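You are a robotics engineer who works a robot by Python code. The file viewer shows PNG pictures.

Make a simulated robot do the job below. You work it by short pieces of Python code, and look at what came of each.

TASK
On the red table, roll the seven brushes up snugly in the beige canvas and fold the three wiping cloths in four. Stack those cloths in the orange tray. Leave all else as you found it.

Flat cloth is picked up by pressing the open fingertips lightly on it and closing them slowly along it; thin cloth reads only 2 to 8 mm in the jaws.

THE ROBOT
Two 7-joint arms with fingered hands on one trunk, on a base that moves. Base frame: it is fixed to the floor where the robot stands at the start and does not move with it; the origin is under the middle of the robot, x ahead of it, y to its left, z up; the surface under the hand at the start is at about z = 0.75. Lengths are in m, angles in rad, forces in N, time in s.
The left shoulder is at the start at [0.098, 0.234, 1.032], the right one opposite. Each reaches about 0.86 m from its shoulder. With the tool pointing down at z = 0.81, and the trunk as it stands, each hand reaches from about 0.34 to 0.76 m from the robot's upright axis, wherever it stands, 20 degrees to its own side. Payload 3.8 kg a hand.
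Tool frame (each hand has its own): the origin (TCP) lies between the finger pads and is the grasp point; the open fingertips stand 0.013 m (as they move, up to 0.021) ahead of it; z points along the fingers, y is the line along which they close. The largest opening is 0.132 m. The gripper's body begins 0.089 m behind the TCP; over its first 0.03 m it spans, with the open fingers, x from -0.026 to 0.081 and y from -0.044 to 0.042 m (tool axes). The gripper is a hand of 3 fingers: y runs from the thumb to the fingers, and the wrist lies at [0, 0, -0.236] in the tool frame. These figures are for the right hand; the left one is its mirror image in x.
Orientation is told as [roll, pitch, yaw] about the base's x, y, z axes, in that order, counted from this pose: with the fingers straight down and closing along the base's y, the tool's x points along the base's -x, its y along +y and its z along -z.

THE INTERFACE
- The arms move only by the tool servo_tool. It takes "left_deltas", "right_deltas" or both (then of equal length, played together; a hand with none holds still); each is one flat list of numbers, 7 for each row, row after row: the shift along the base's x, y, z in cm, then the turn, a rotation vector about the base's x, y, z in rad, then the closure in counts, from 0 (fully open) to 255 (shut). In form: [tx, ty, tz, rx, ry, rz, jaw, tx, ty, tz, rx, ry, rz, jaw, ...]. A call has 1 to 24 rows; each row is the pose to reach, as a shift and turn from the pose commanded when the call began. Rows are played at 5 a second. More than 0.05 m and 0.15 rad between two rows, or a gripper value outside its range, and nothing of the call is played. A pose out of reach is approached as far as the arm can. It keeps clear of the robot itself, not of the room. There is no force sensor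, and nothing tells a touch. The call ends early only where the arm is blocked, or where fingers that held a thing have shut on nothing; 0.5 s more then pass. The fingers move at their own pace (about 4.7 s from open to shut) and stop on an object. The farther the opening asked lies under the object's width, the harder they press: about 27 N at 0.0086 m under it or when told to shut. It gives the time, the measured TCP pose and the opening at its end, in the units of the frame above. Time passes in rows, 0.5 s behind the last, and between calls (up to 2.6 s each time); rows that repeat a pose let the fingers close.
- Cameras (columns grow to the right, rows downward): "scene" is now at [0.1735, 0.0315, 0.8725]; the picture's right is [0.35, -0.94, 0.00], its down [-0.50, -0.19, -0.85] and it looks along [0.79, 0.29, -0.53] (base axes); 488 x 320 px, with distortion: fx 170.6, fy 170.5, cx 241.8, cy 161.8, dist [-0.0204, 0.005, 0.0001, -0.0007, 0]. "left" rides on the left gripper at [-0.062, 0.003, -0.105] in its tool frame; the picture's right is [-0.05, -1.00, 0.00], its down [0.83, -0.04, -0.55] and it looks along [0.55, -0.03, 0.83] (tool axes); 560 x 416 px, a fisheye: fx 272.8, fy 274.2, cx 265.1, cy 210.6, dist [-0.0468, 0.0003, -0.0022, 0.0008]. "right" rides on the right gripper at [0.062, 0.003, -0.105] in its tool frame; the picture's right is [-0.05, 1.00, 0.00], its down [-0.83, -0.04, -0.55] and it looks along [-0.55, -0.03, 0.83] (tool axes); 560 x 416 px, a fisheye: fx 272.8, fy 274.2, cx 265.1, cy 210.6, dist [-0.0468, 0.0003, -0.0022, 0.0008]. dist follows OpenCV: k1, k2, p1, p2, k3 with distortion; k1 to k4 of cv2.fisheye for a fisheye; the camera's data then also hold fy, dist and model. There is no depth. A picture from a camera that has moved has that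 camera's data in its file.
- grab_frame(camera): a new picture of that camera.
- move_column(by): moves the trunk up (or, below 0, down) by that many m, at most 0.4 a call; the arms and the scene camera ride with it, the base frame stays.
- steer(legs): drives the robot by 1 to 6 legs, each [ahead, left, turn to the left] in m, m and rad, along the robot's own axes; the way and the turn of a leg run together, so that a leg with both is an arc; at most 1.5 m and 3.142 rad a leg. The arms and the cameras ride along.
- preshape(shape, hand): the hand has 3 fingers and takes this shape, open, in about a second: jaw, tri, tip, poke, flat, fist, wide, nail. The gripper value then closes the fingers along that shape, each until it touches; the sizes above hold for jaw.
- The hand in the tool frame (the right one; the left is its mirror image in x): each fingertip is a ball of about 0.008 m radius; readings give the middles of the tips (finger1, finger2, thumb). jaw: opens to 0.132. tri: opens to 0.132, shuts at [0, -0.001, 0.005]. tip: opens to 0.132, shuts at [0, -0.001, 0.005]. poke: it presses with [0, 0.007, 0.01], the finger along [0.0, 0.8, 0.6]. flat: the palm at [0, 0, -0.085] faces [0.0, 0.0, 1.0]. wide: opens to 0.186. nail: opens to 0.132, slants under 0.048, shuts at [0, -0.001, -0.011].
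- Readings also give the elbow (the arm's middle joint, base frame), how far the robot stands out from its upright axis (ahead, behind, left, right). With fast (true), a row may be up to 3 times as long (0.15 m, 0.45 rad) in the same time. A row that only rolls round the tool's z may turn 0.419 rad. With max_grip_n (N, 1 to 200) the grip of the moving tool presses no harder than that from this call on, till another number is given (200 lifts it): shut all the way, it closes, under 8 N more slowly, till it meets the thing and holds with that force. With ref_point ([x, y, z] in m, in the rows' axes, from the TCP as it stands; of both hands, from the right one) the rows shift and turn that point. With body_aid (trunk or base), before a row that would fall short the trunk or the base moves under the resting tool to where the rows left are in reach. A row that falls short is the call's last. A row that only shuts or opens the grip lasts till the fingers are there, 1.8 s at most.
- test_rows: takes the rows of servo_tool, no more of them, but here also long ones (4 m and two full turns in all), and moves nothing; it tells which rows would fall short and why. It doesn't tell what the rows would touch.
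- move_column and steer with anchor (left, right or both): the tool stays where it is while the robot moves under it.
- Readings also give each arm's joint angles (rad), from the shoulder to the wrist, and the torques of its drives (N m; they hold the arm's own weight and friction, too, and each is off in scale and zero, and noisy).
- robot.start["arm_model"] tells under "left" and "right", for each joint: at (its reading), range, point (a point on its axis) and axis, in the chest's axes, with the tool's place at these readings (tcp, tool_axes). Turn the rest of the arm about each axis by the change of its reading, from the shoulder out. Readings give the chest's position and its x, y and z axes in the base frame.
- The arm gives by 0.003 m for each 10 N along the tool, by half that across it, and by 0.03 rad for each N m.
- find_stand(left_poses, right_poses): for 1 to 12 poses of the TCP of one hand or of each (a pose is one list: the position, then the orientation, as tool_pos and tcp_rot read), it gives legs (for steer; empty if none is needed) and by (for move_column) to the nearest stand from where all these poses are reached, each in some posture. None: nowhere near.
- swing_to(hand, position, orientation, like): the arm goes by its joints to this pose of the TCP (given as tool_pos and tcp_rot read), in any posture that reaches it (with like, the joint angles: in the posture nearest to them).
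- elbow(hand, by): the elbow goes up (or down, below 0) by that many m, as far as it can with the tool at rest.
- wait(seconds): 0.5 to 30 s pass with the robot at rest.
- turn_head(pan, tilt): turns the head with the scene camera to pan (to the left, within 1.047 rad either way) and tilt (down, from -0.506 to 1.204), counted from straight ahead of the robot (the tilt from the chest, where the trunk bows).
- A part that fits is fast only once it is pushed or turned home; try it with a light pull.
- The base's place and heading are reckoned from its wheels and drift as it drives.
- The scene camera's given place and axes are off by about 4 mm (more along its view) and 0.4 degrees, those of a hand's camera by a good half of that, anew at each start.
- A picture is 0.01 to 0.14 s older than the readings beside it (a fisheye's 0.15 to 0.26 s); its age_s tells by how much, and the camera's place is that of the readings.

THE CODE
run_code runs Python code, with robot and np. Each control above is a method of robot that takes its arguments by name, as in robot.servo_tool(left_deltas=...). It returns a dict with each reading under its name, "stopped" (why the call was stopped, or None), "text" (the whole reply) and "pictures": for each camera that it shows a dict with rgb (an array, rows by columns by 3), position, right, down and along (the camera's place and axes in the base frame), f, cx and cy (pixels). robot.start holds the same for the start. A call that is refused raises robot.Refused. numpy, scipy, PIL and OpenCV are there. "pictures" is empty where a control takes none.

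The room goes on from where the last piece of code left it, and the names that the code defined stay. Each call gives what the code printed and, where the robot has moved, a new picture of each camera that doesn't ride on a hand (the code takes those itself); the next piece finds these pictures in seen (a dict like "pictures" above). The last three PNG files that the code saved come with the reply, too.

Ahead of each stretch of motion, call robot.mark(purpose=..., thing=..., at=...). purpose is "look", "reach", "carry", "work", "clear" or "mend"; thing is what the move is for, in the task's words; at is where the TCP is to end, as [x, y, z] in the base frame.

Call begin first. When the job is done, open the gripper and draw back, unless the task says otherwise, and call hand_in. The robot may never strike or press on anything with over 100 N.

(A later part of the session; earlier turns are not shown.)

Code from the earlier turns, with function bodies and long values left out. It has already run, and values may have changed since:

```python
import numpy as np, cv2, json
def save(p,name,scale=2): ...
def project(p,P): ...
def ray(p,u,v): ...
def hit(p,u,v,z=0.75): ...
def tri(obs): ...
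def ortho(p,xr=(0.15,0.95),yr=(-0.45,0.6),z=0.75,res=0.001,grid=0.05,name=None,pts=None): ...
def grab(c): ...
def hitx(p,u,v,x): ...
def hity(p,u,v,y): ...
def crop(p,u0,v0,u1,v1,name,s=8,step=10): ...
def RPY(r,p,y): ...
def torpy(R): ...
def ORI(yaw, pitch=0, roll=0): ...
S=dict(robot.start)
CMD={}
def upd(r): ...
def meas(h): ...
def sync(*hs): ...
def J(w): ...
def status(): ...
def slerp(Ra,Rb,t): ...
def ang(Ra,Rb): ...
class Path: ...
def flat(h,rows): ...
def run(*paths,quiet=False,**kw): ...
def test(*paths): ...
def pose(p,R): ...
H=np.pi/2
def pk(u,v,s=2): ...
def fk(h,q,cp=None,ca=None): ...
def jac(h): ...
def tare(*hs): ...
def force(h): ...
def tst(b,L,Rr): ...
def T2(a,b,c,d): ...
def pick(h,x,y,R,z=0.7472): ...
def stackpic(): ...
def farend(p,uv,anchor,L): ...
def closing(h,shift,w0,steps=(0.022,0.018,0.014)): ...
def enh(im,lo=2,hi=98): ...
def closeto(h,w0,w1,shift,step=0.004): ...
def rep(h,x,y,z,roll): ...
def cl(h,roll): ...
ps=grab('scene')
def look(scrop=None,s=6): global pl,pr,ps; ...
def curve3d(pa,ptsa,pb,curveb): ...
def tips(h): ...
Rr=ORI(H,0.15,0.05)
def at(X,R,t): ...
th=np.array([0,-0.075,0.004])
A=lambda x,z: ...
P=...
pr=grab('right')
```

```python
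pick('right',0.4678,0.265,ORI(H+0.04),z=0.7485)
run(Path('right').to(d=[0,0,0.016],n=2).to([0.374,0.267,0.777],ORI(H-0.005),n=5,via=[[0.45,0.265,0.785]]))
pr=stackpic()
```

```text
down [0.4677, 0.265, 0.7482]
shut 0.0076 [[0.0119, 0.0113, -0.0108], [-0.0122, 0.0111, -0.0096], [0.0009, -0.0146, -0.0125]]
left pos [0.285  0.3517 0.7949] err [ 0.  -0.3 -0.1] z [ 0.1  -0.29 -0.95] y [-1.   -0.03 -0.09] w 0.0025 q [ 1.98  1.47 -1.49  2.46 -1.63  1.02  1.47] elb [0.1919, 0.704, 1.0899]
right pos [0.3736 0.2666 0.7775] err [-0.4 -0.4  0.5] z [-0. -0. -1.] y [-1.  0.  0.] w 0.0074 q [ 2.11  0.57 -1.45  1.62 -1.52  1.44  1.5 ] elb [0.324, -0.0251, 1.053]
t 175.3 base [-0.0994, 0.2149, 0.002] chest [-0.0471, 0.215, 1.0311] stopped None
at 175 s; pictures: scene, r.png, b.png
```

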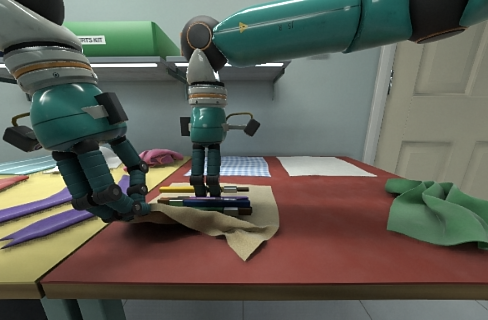

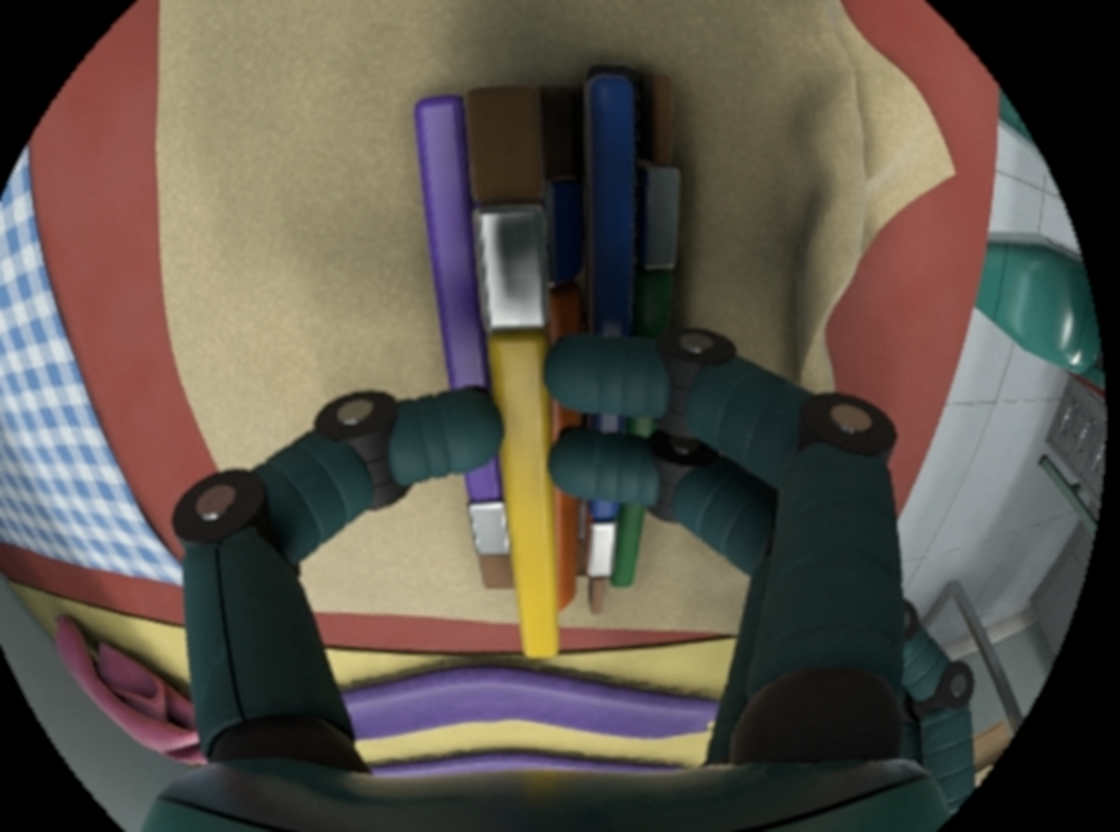

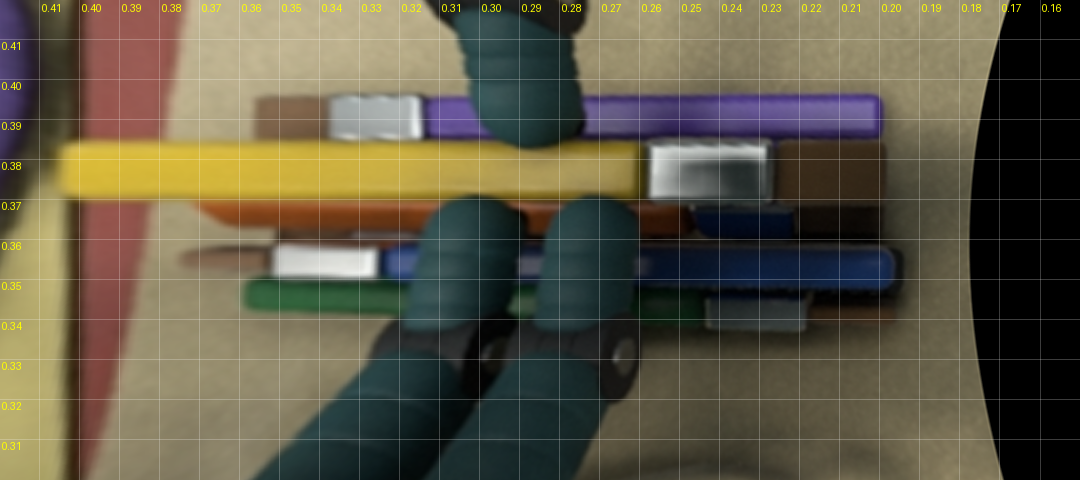

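```python
run(Path('right').to([0.3692,0.267,0.7692],n=2).hold(1).hold(2,j=J(0.018)),quiet=True)
robot.mark(purpose="reach",thing="beige canvas",at=[0.285,0.225,0.77])
run(Path('right').to(d=[0,0,0.02],n=2).to([0.30,0.215,0.83],ORI(H),n=3),quiet=True)
r=robot.preshape(shape='jaw',hand='right'); upd(r); CMD['right'][2]=0
look((100,170,330,280),s=6)
ortho(pr,xr=(0.20,0.44),yr=(0.12,0.42),z=0.757,res=0.0003,grid=0.01,name='b.png');
```

```text
at 179 s; pictures: scene, l.png, a.png, b.png
```

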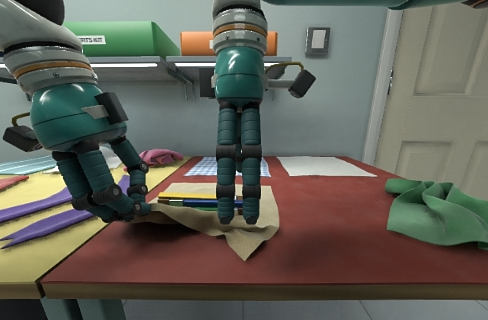

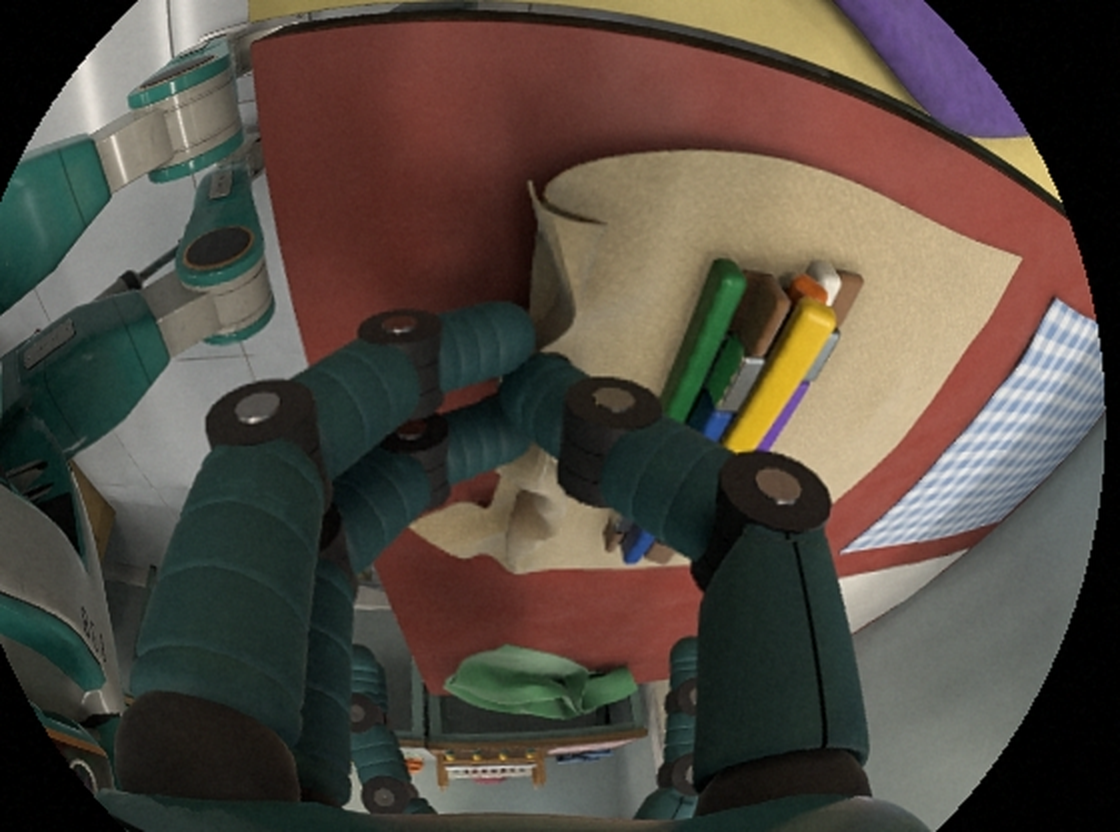

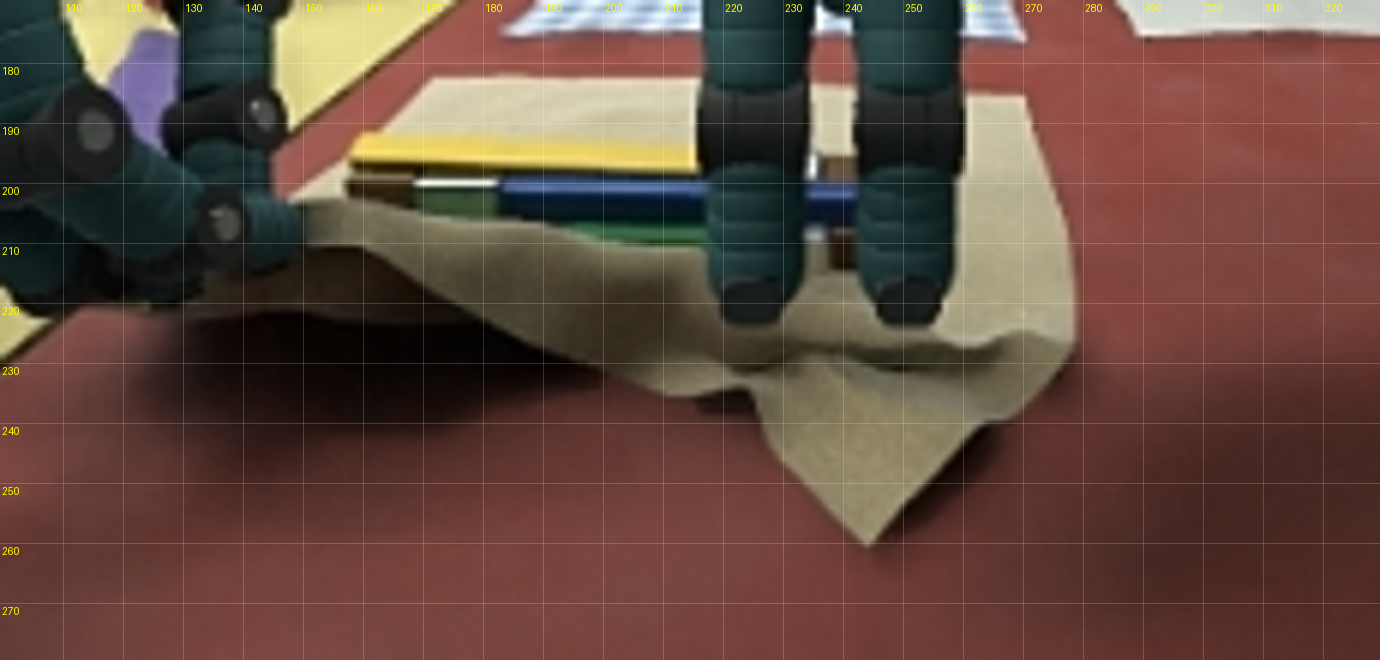

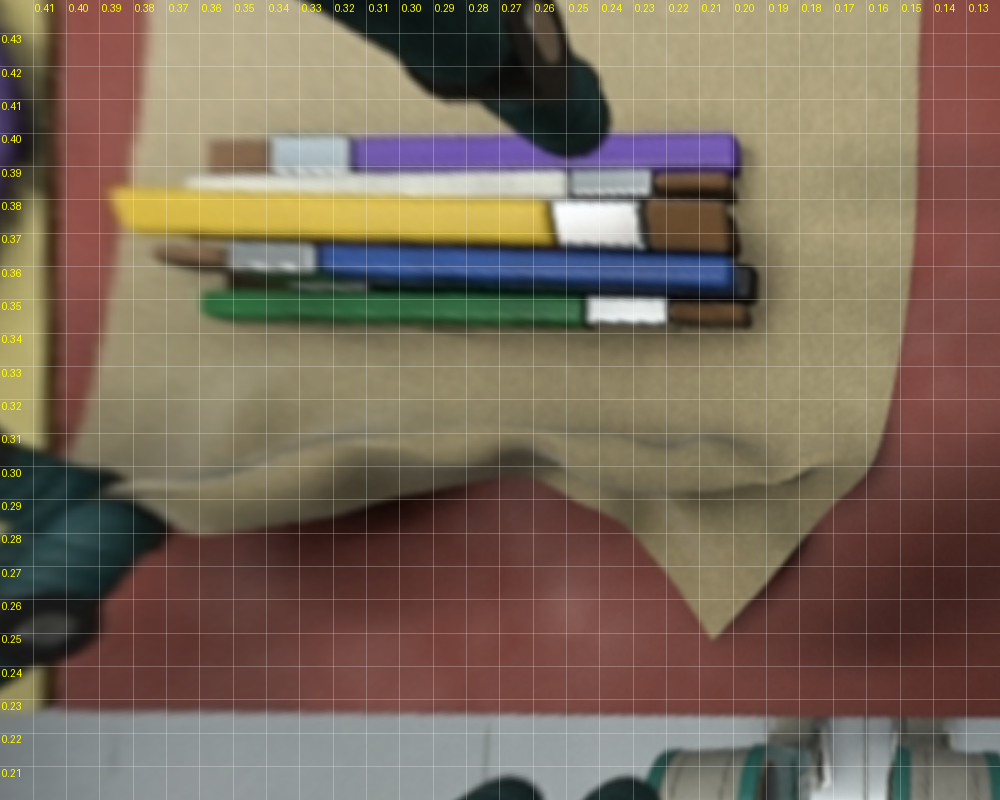

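```python
robot.mark(purpose="work",thing="beige canvas",at=[0.315,0.358,0.815])
run(Path('left').to([0.315,0.358,0.815],ORI(H,0.05,-0.25),n=16,via=[[0.295,0.355,0.81]]),Path('right').to([0.285,0.215,0.825],ORI(H,0,0.1),j=J(0.04),n=16,jnow=True))
look((100,150,330,280),s=6)
ortho(pr,xr=(0.20,0.44),yr=(0.12,0.42),z=0.765,res=0.0003,grid=0.01,name='b.png');
```

```text
left pos [0.3143 0.3583 0.815 ] err [-0.7  0.3  0. ] z [-0.05 -0.25 -0.97] y [-1.    0.01  0.05] w 0.0025 q [ 2.03  1.4  -1.45  2.23 -1.34  1.17  1.23] elb [0.2098, 0.689, 1.0939]
right pos [0.2842 0.215  0.8251] err [-0.8  0.   0.1] z [ 0.   0.1 -1. ] y [-1.  0.  0.] w 0.0403 q [ 2.13  0.84 -1.36  2.12 -1.48  1.4   1.76] elb [0.3101, -0.1051, 1.081]
t 183.0 base [-0.0994, 0.2149, 0.002] chest [-0.0471, 0.2148, 1.0305] stopped None
at 183 s; pictures: scene, l.png, a.png, b.png
```

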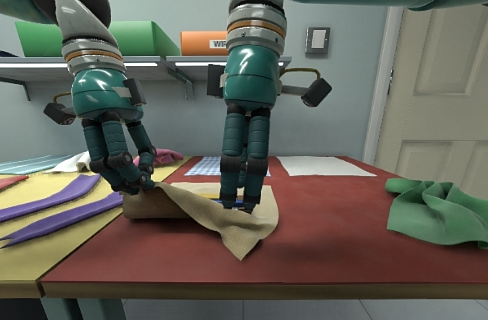

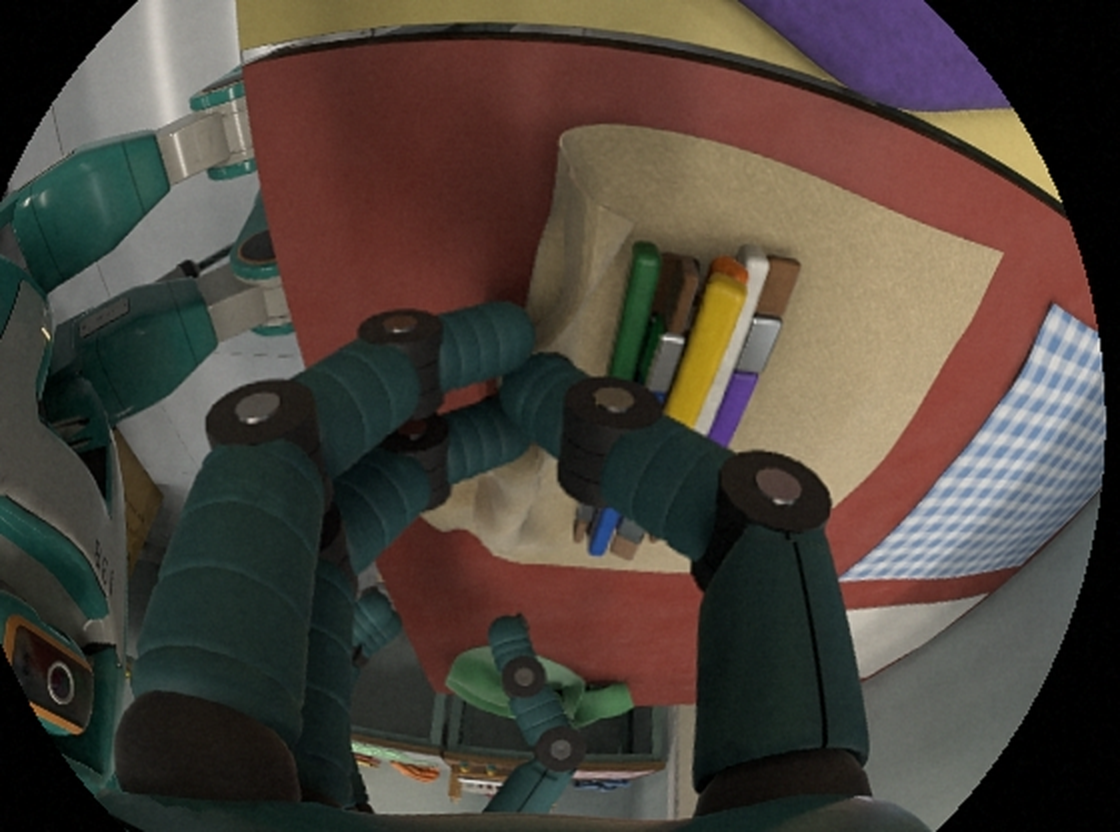

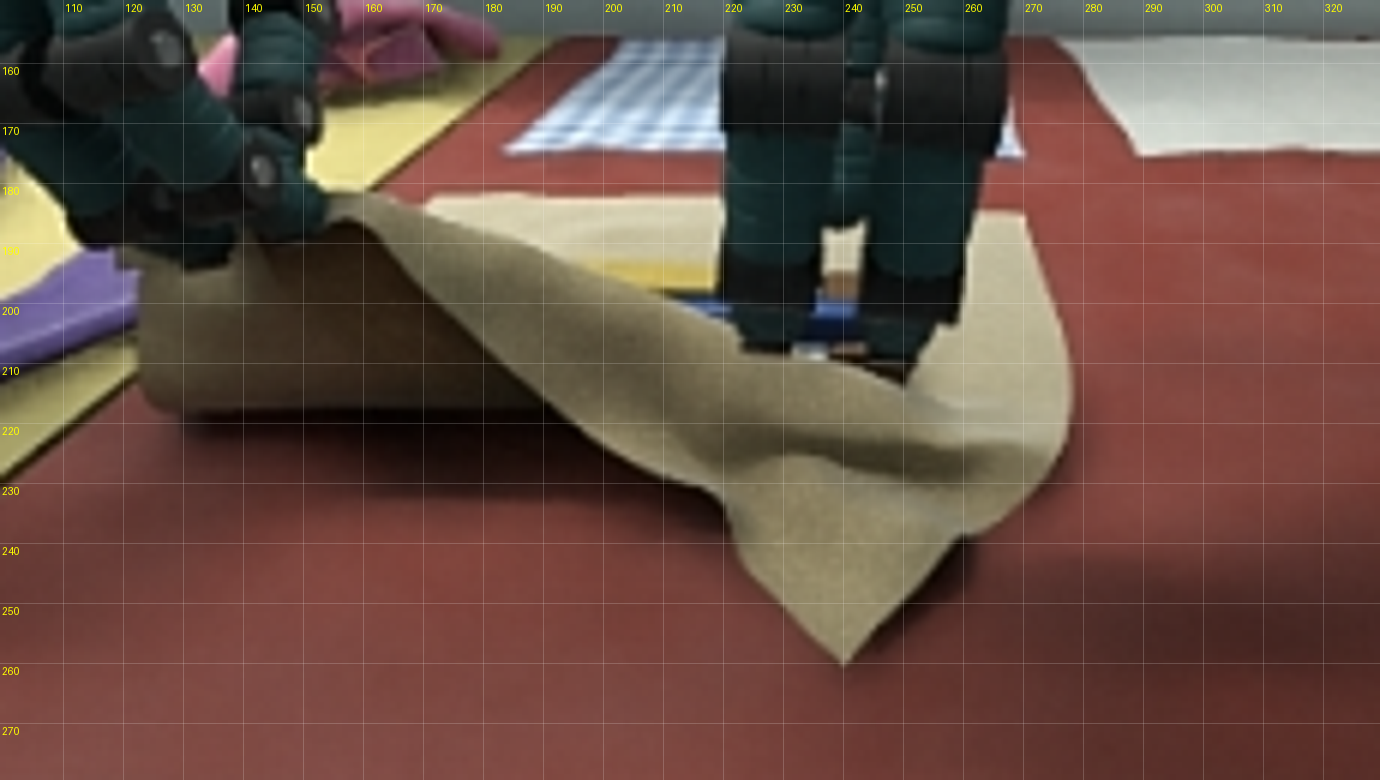

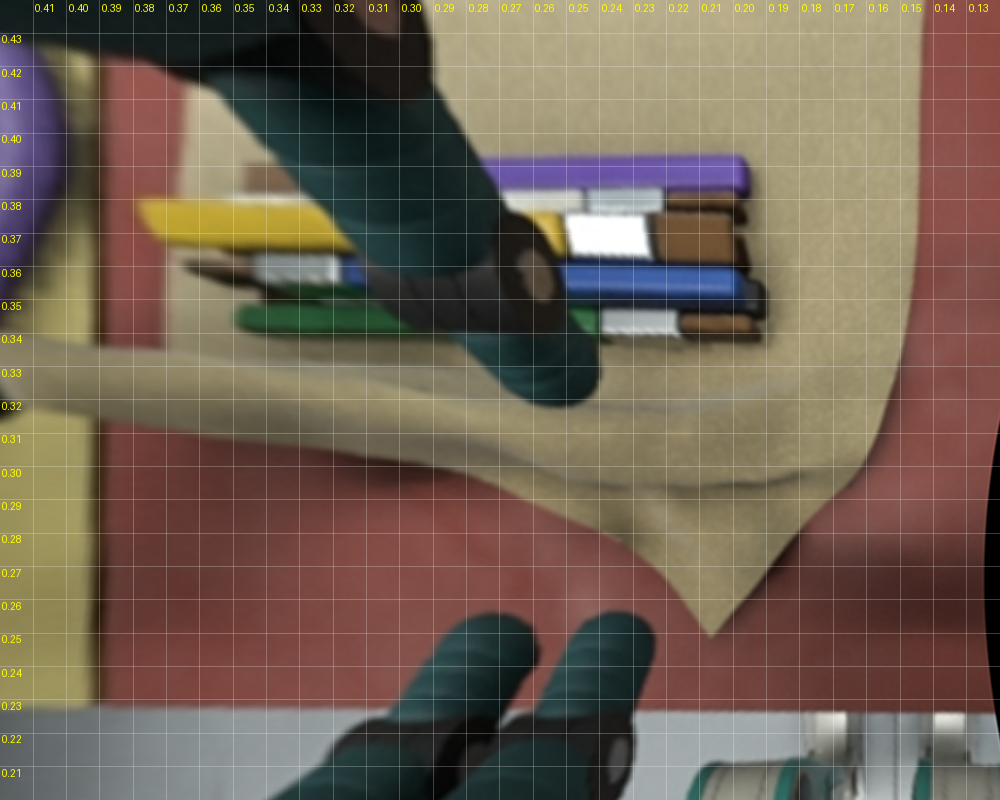

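```python
robot.mark(purpose="reach",thing="beige canvas",at=[0.32,0.235,0.795])
fg=np.array([0,0.028,0.0055]); Ra=ORI(H,-0.25,0.33); Rb=ORI(H,-0.25,0.1)
P=Path('right').to(at([0.268,0.285,0.79],Ra,fg),Ra,n=4).to(at([0.272,0.294,0.7645],Ra,fg),n=3).to(at([0.303,0.294,0.7645],Ra,fg),n=4)
P.to(at([0.303,0.265,0.772],Ra,fg),n=4).to(at([0.298,0.235,0.788],Rb,fg),Rb,n=4)
test(P)
```

```text
every row is in reach
right fingertips at the last pose, as now bent (base frame): [[0.298, 0.223, 0.788], [0.298, 0.247, 0.79], [0.353, 0.233, 0.804]]
at 183 s; pictures: scene
```

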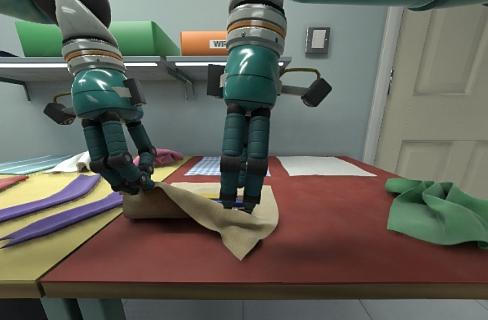

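```python
Ra=ORI(H,-0.33,0.33); Rb=ORI(H,-0.25,0.1)
FG=lambda w: np.array([0,w/2+0.008,0.0055])
TH=lambda w: np.array([0,-w/2-0.009,0.004])
P=Path('right').to(at([0.266,0.28,0.80],Ra,FG(0.06)),Ra,j=J(0.06),n=5).to(at([0.272,0.294,0.765],Ra,FG(0.06)),n=3).to(at([0.303,0.294,0.765],Ra,FG(0.032)),j=J(0.032),n=6)
P.to(at([0.303,0.265,0.773],Ra,FG(0.032)),n=4).to(at([0.298,0.235,0.79],Rb,FG(0.032)),Rb,n=4)
run(P,max_grip_n=20)
look((100,150,330,280),s=6)
```

```text
left pos [0.3145 0.3584 0.8147] err [-0.5  0.4 -0.3] z [-0.05 -0.25 -0.97] y [-1.    0.01  0.05] w 0.0025 q [ 2.06  1.4  -1.48  2.23 -1.34  1.16  1.22] elb [0.2099, 0.6882, 1.0971]
right pos [0.3203 0.233  0.8011] err [ 0.4 -0.9 -0.1] z [ 0.25  0.09 -0.96] y [-0.97  0.03 -0.25] w 0.0335 q [ 2.17  0.76 -1.49  2.15 -1.78  1.36  1.92] elb [0.3151, -0.078, 1.0839]
t 187.9 base [-0.0994, 0.2149, 0.002] chest [-0.0469, 0.2147, 1.0303] stopped None
at 188 s; pictures: scene, r.png, l.png, a.png
```

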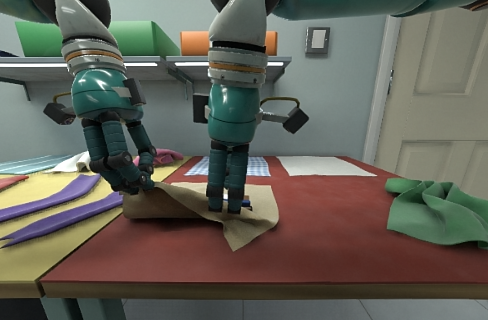

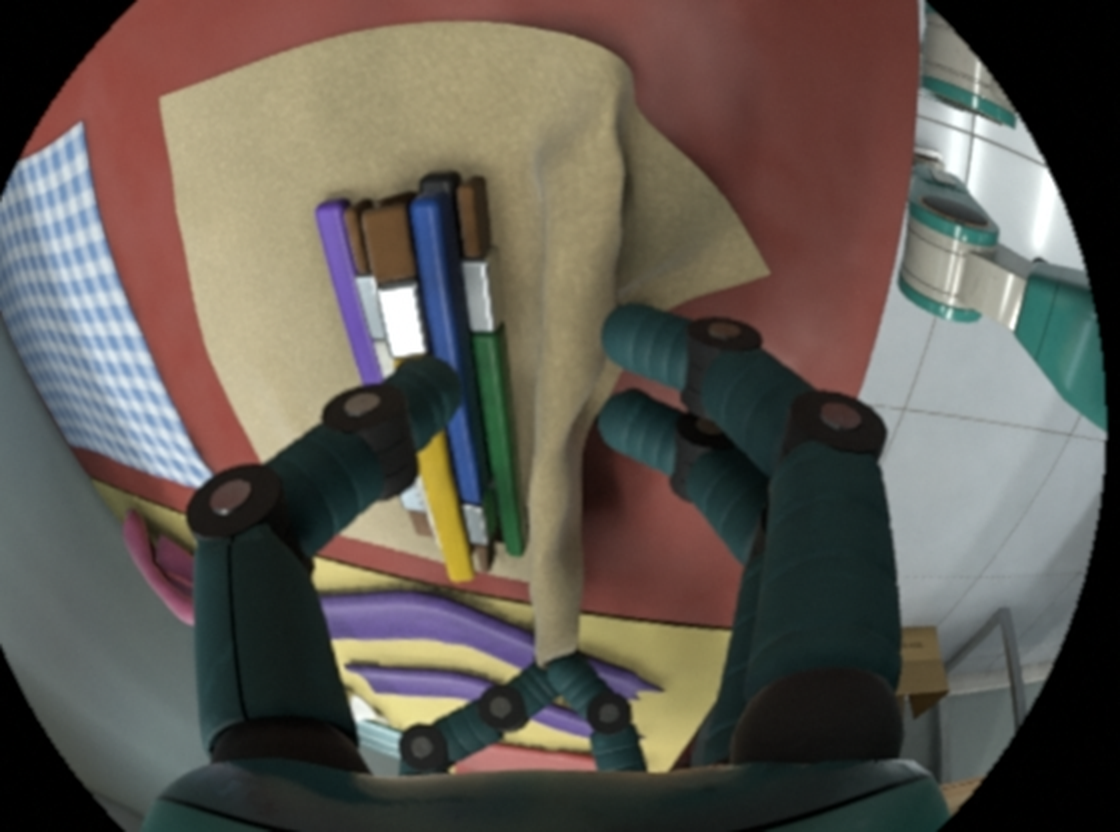

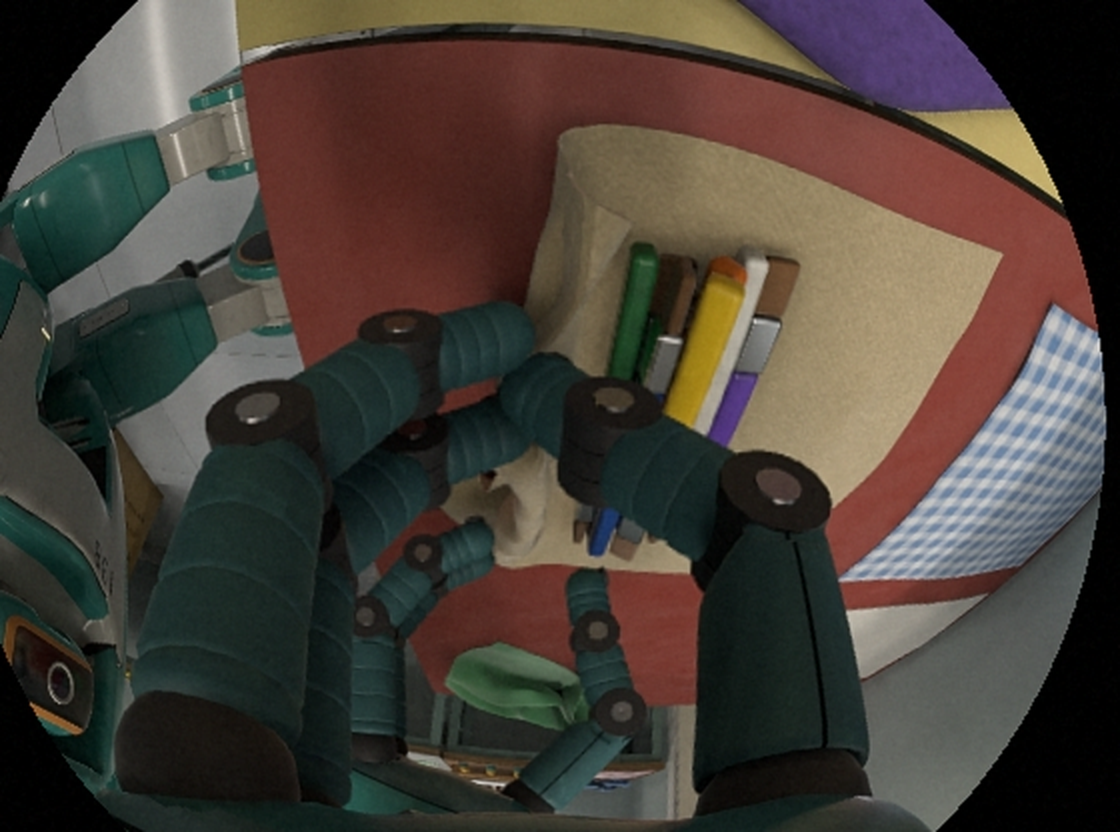

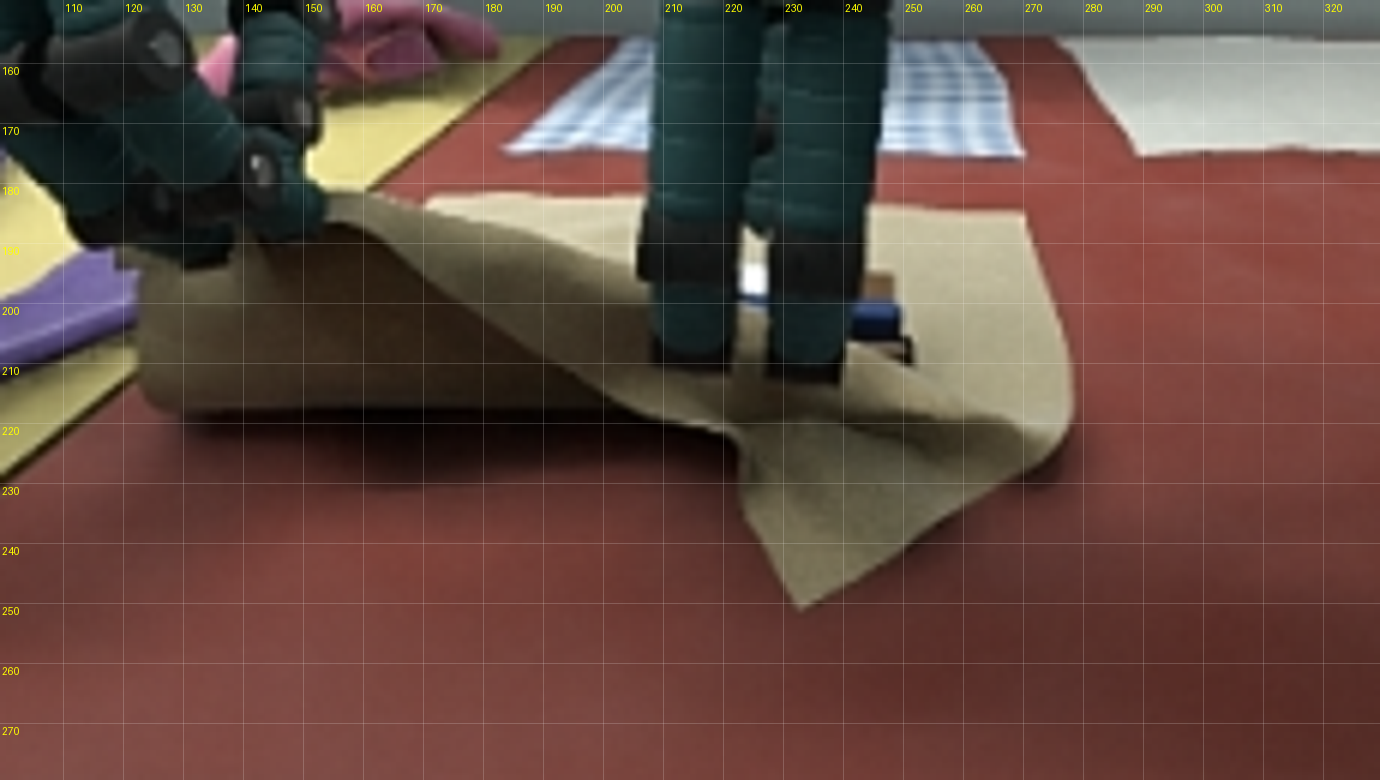

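```python
curve3d(ps,[(170,195),(190,209),(206,218),(221,221),(223,235),(233,251)],pr,[pk(*q) for q in [(578,640),(582,560),(582,470),(590,420),(606,395),(622,365),(690,296),(769,272)]]);
print([hit(ps,u,217.5,0.751).round(3) for u in (140,170,200)])
```

```text
(170, 195) [0.3114 0.3183 0.7989] 0.0002
(190, 209) [0.3148 0.2925 0.7748] 0.0001
(206, 218) [0.3128 0.2688 0.7609] 0.0
(221, 221) [0.3016 0.2449 0.7633] 0.0
(223, 235) [0.2925 0.2417 0.7469] 0.0001
(233, 251) [0.267  0.2262 0.7428] 0.0001
[array([0.329, 0.379, 0.751]), array([0.329, 0.331, 0.751]), array([0.33 , 0.282, 0.751])]
at 188 s; pictures: none, as the robot has not moved
```

```python
robot.mark(purpose="mend",thing="beige canvas",at=[0.345,0.24,0.80])
w=0.045
P=Path('right').to(at([0.286,0.29,0.795],Ra,FG(w)),Ra,j=J(w),n=4).to(at([0.288,0.30,0.765],Ra,FG(w)),n=3).to(at([0.328,0.30,0.765],Ra,FG(w)),n=5)
P.to(at([0.328,0.272,0.772],Ra,FG(w)),n=4).to(at([0.326,0.243,0.787],Rb,FG(w)),Rb,n=5)
run(P)
look((100,150,330,280),s=6)
```

```text
left pos [0.3144 0.3583 0.8149] err [-0.6  0.3 -0.1] z [-0.05 -0.25 -0.97] y [-1.    0.01  0.05] w 0.0025 q [ 2.05  1.4  -1.48  2.23 -1.34  1.15  1.22] elb [0.21, 0.6881, 1.099]
right pos [0.3538 0.2417 0.7996] err [-0.4 -0.  -0.2] z [ 0.25  0.1  -0.96] y [-0.97  0.02 -0.25] w 0.0448 q [ 2.15  0.74 -1.48  2.03 -1.78  1.34  1.81] elb [0.3161, -0.0749, 1.0789]
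t 192.7 base [-0.0994, 0.2149, 0.002] chest [-0.0474, 0.2149, 1.0328] stopped None
at 193 s; pictures: scene, r.png, l.png, a.png
```

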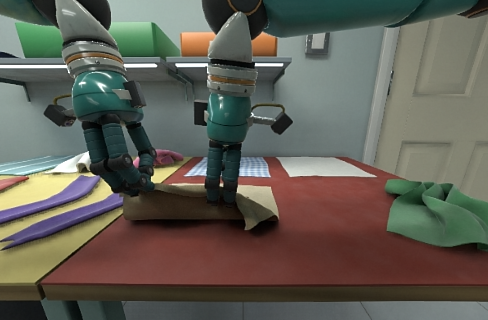

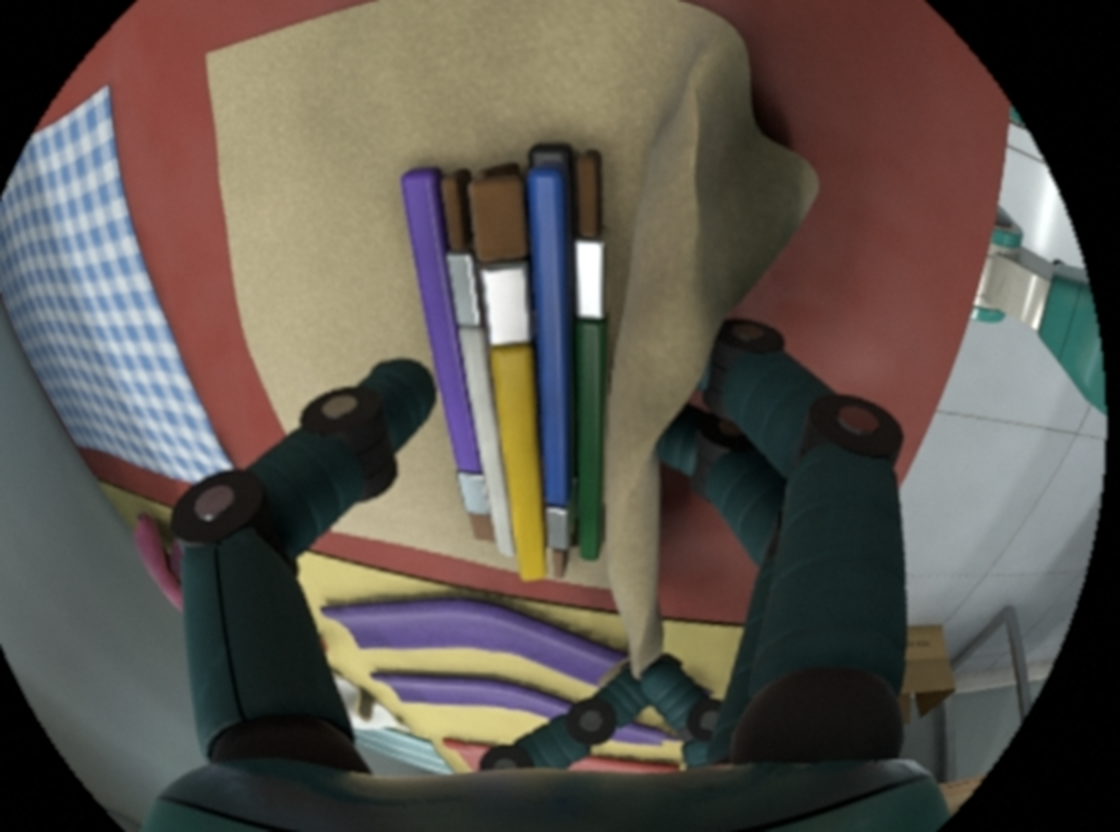

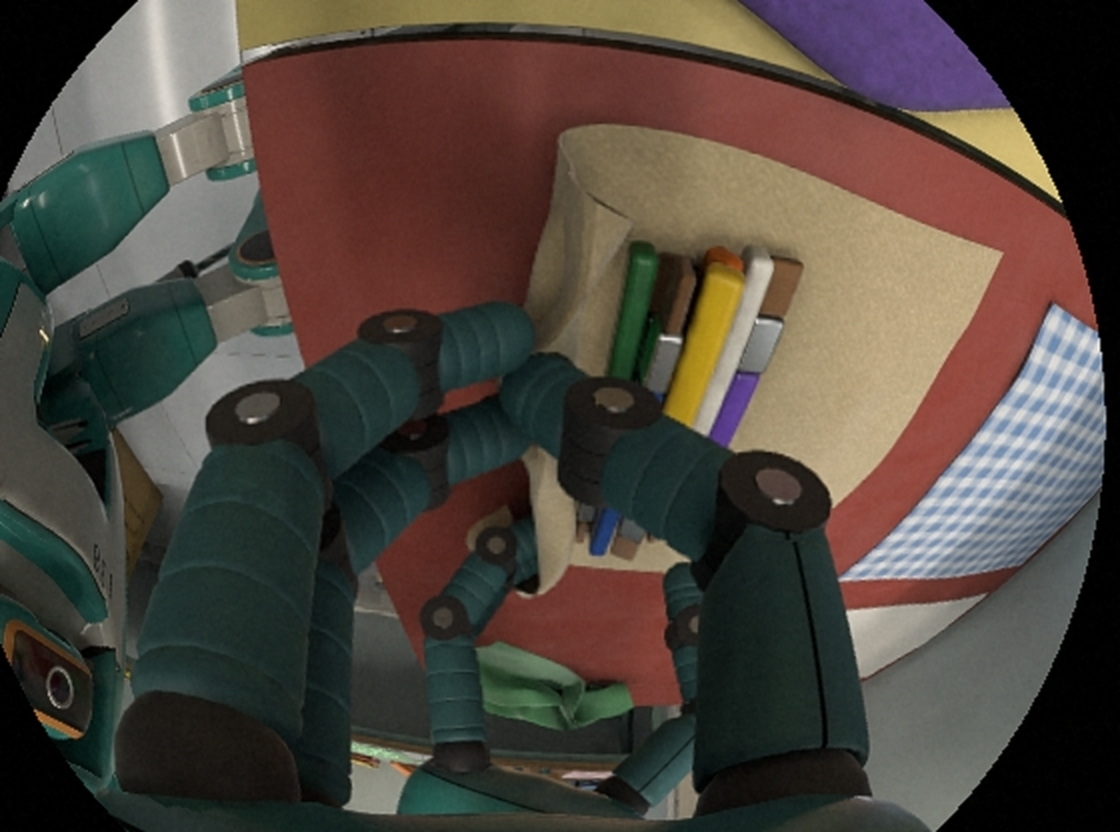

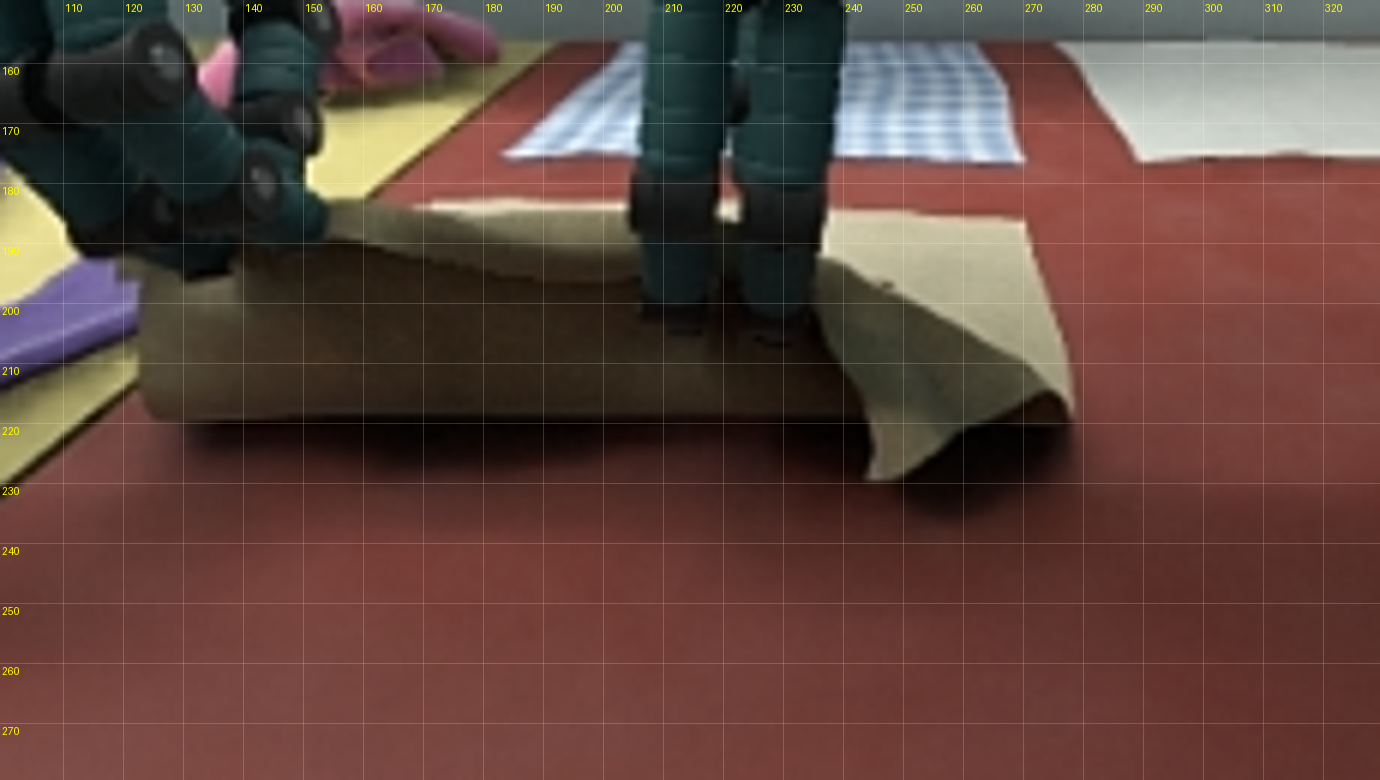

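```python
robot.mark(purpose="reach",thing="beige canvas",at=[0.336,0.22,0.80])
Rc=ORI(H,-0.15,0.05)
P=Path('right').to(at([0.329,0.222,0.795],Rc,FG(0.029)),Rc,j=J(0.029),n=4).to(at([0.329,0.222,0.795],Rc,FG(0.009)),j=J(0.009),n=4).to(at([0.329,0.222,0.795],Rc,FG(0.0)),j=255,n=1).hold(2)
run(P,max_grip_n=20); print(S['right_fingertips'])
look((100,150,330,280),s=6)
```

```text
left pos [0.3144 0.3583 0.8149] err [-0.6  0.3 -0.1] z [-0.05 -0.25 -0.97] y [-1.    0.01  0.05] w 0.0025 q [ 2.05  1.4  -1.48  2.23 -1.34  1.15  1.22] elb [0.2101, 0.6881, 1.0981]
right pos [0.3365 0.221  0.8015] err [ 0.4 -0.7 -0.1] z [ 0.15  0.05 -0.99] y [-0.99  0.01 -0.15] w 0.0 q [ 2.16  0.78 -1.48  2.03 -1.64  1.36  1.74] elb [0.3138, -0.0851, 1.086]
t 195.4 base [-0.0994, 0.2149, 0.002] chest [-0.0473, 0.215, 1.0322] stopped None
[[0.0121, 0.0047, 0.0063], [-0.0123, 0.0046, 0.0065], [-0.0008, -0.0054, 0.0059]]
at 196 s; pictures: scene, r.png, l.png, a.png
```

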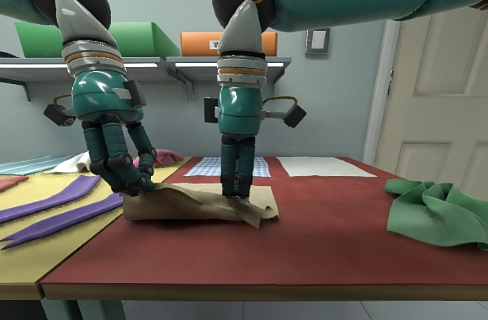

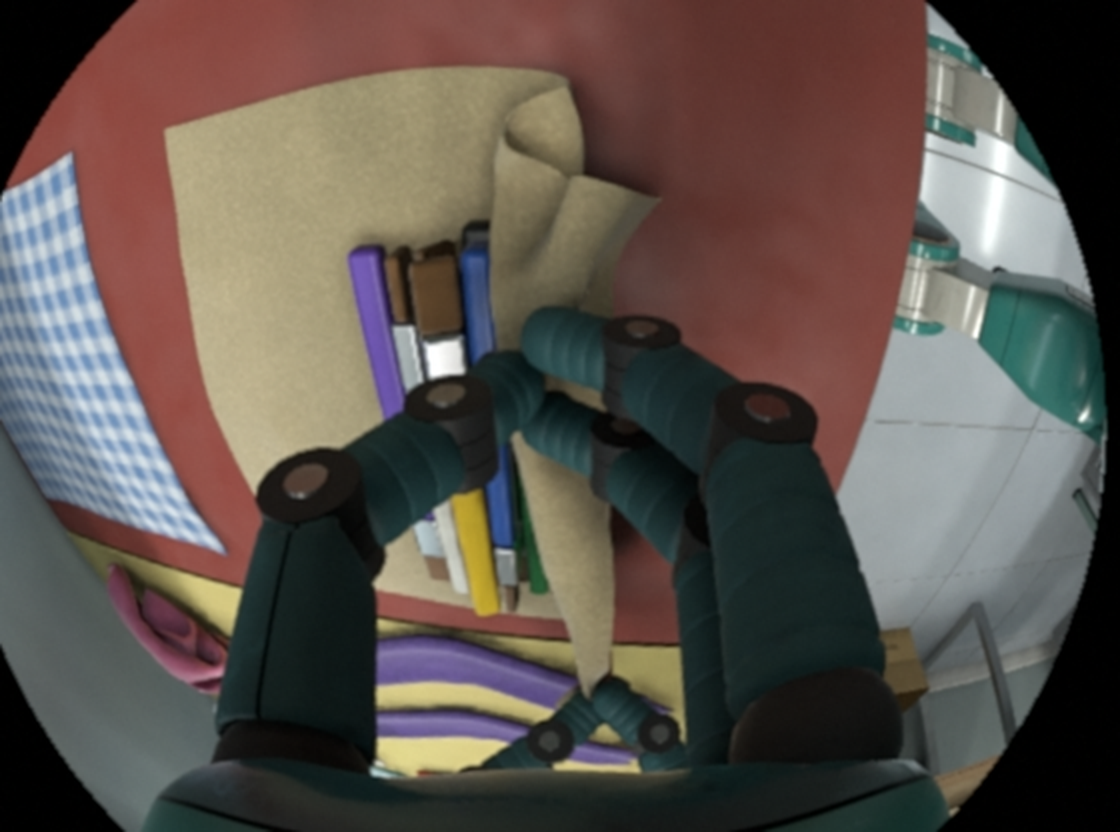

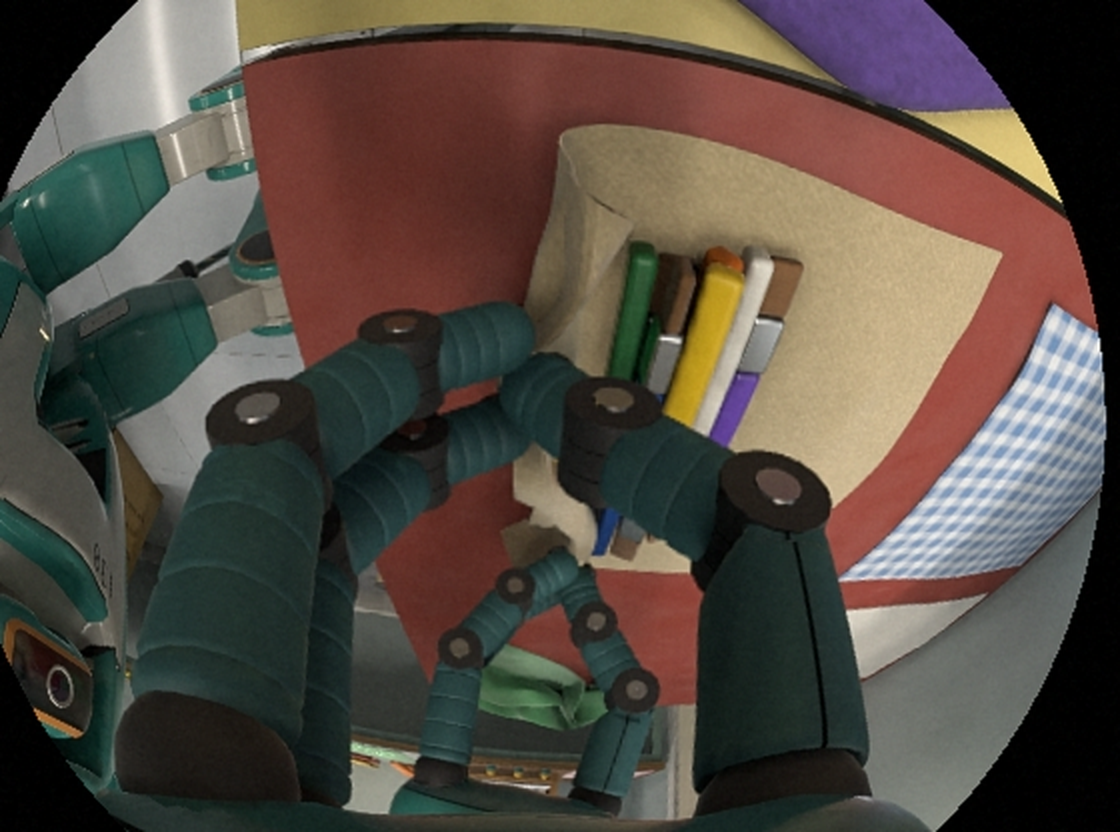

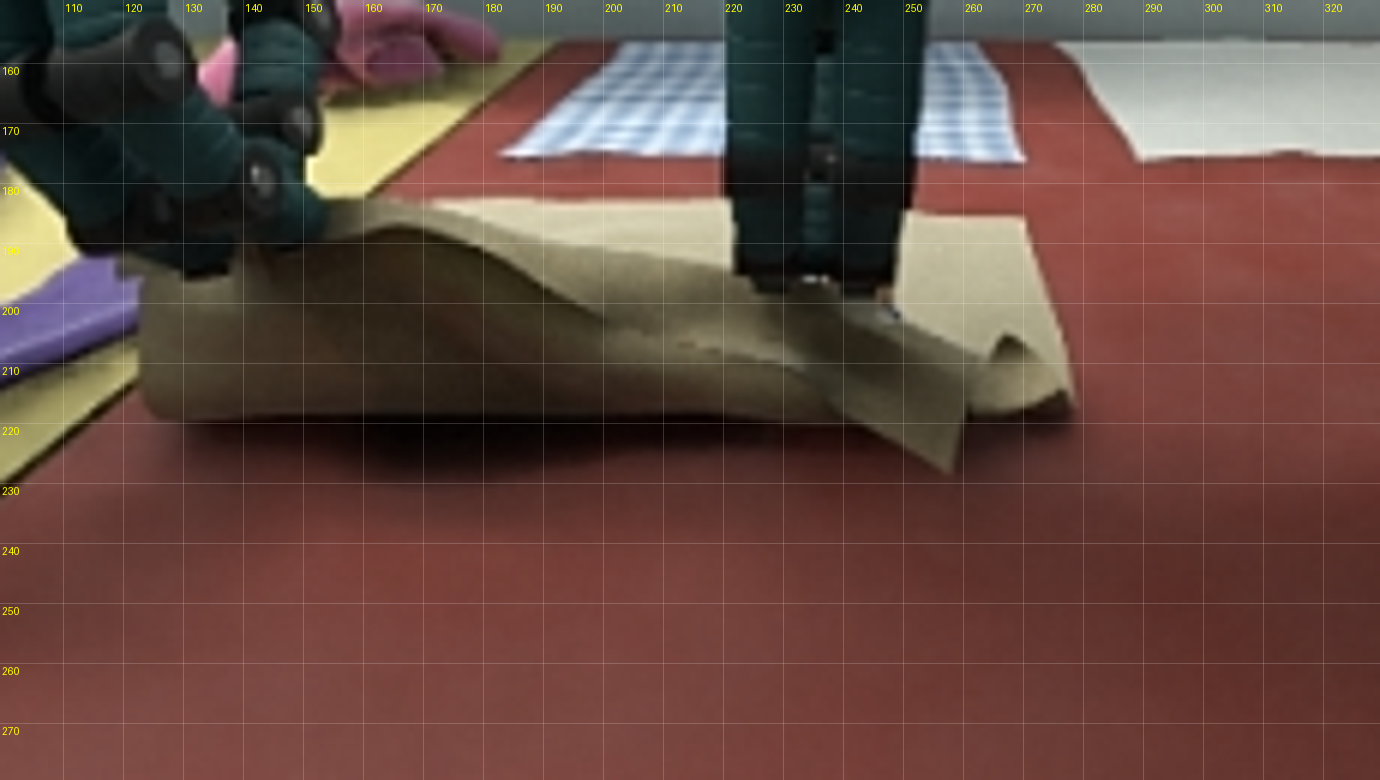

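```python
robot.mark(purpose="mend",thing="beige canvas",at=[0.337,0.243,0.79])
Ra=ORI(H,-0.33,0.12); w=0.043
P=Path('right').to(at([0.288,0.245,0.80],Ra,FG(w)),Ra,j=J(w),n=8,jnow=True).to(at([0.29,0.247,0.7625],Ra,FG(w)),n=3).to(at([0.33,0.247,0.7625],Ra,FG(w)),n=5)
P.to(at([0.331,0.245,0.782],Ra,FG(w)),n=4)
run(P)
look((100,150,330,280),s=6)
```

```text
left pos [0.3143 0.3583 0.8149] err [-0.7  0.3 -0.1] z [-0.05 -0.25 -0.97] y [-1.    0.01  0.05] w 0.0025 q [ 2.05  1.4  -1.48  2.23 -1.34  1.15  1.22] elb [0.2101, 0.6881, 1.0981]
right pos [0.3571 0.2426 0.7967] err [-0.  -0.6  0. ] z [ 0.32  0.11 -0.94] y [-0.95  0.04 -0.32] w 0.043 q [ 2.16  0.74 -1.52  2.07 -1.87  1.33  1.9 ] elb [0.317, -0.0731, 1.081]
t 200.2 base [-0.0994, 0.2149, 0.002] chest [-0.0472, 0.215, 1.0318] stopped None
at 200 s; pictures: scene, r.png, l.png, a.png
```

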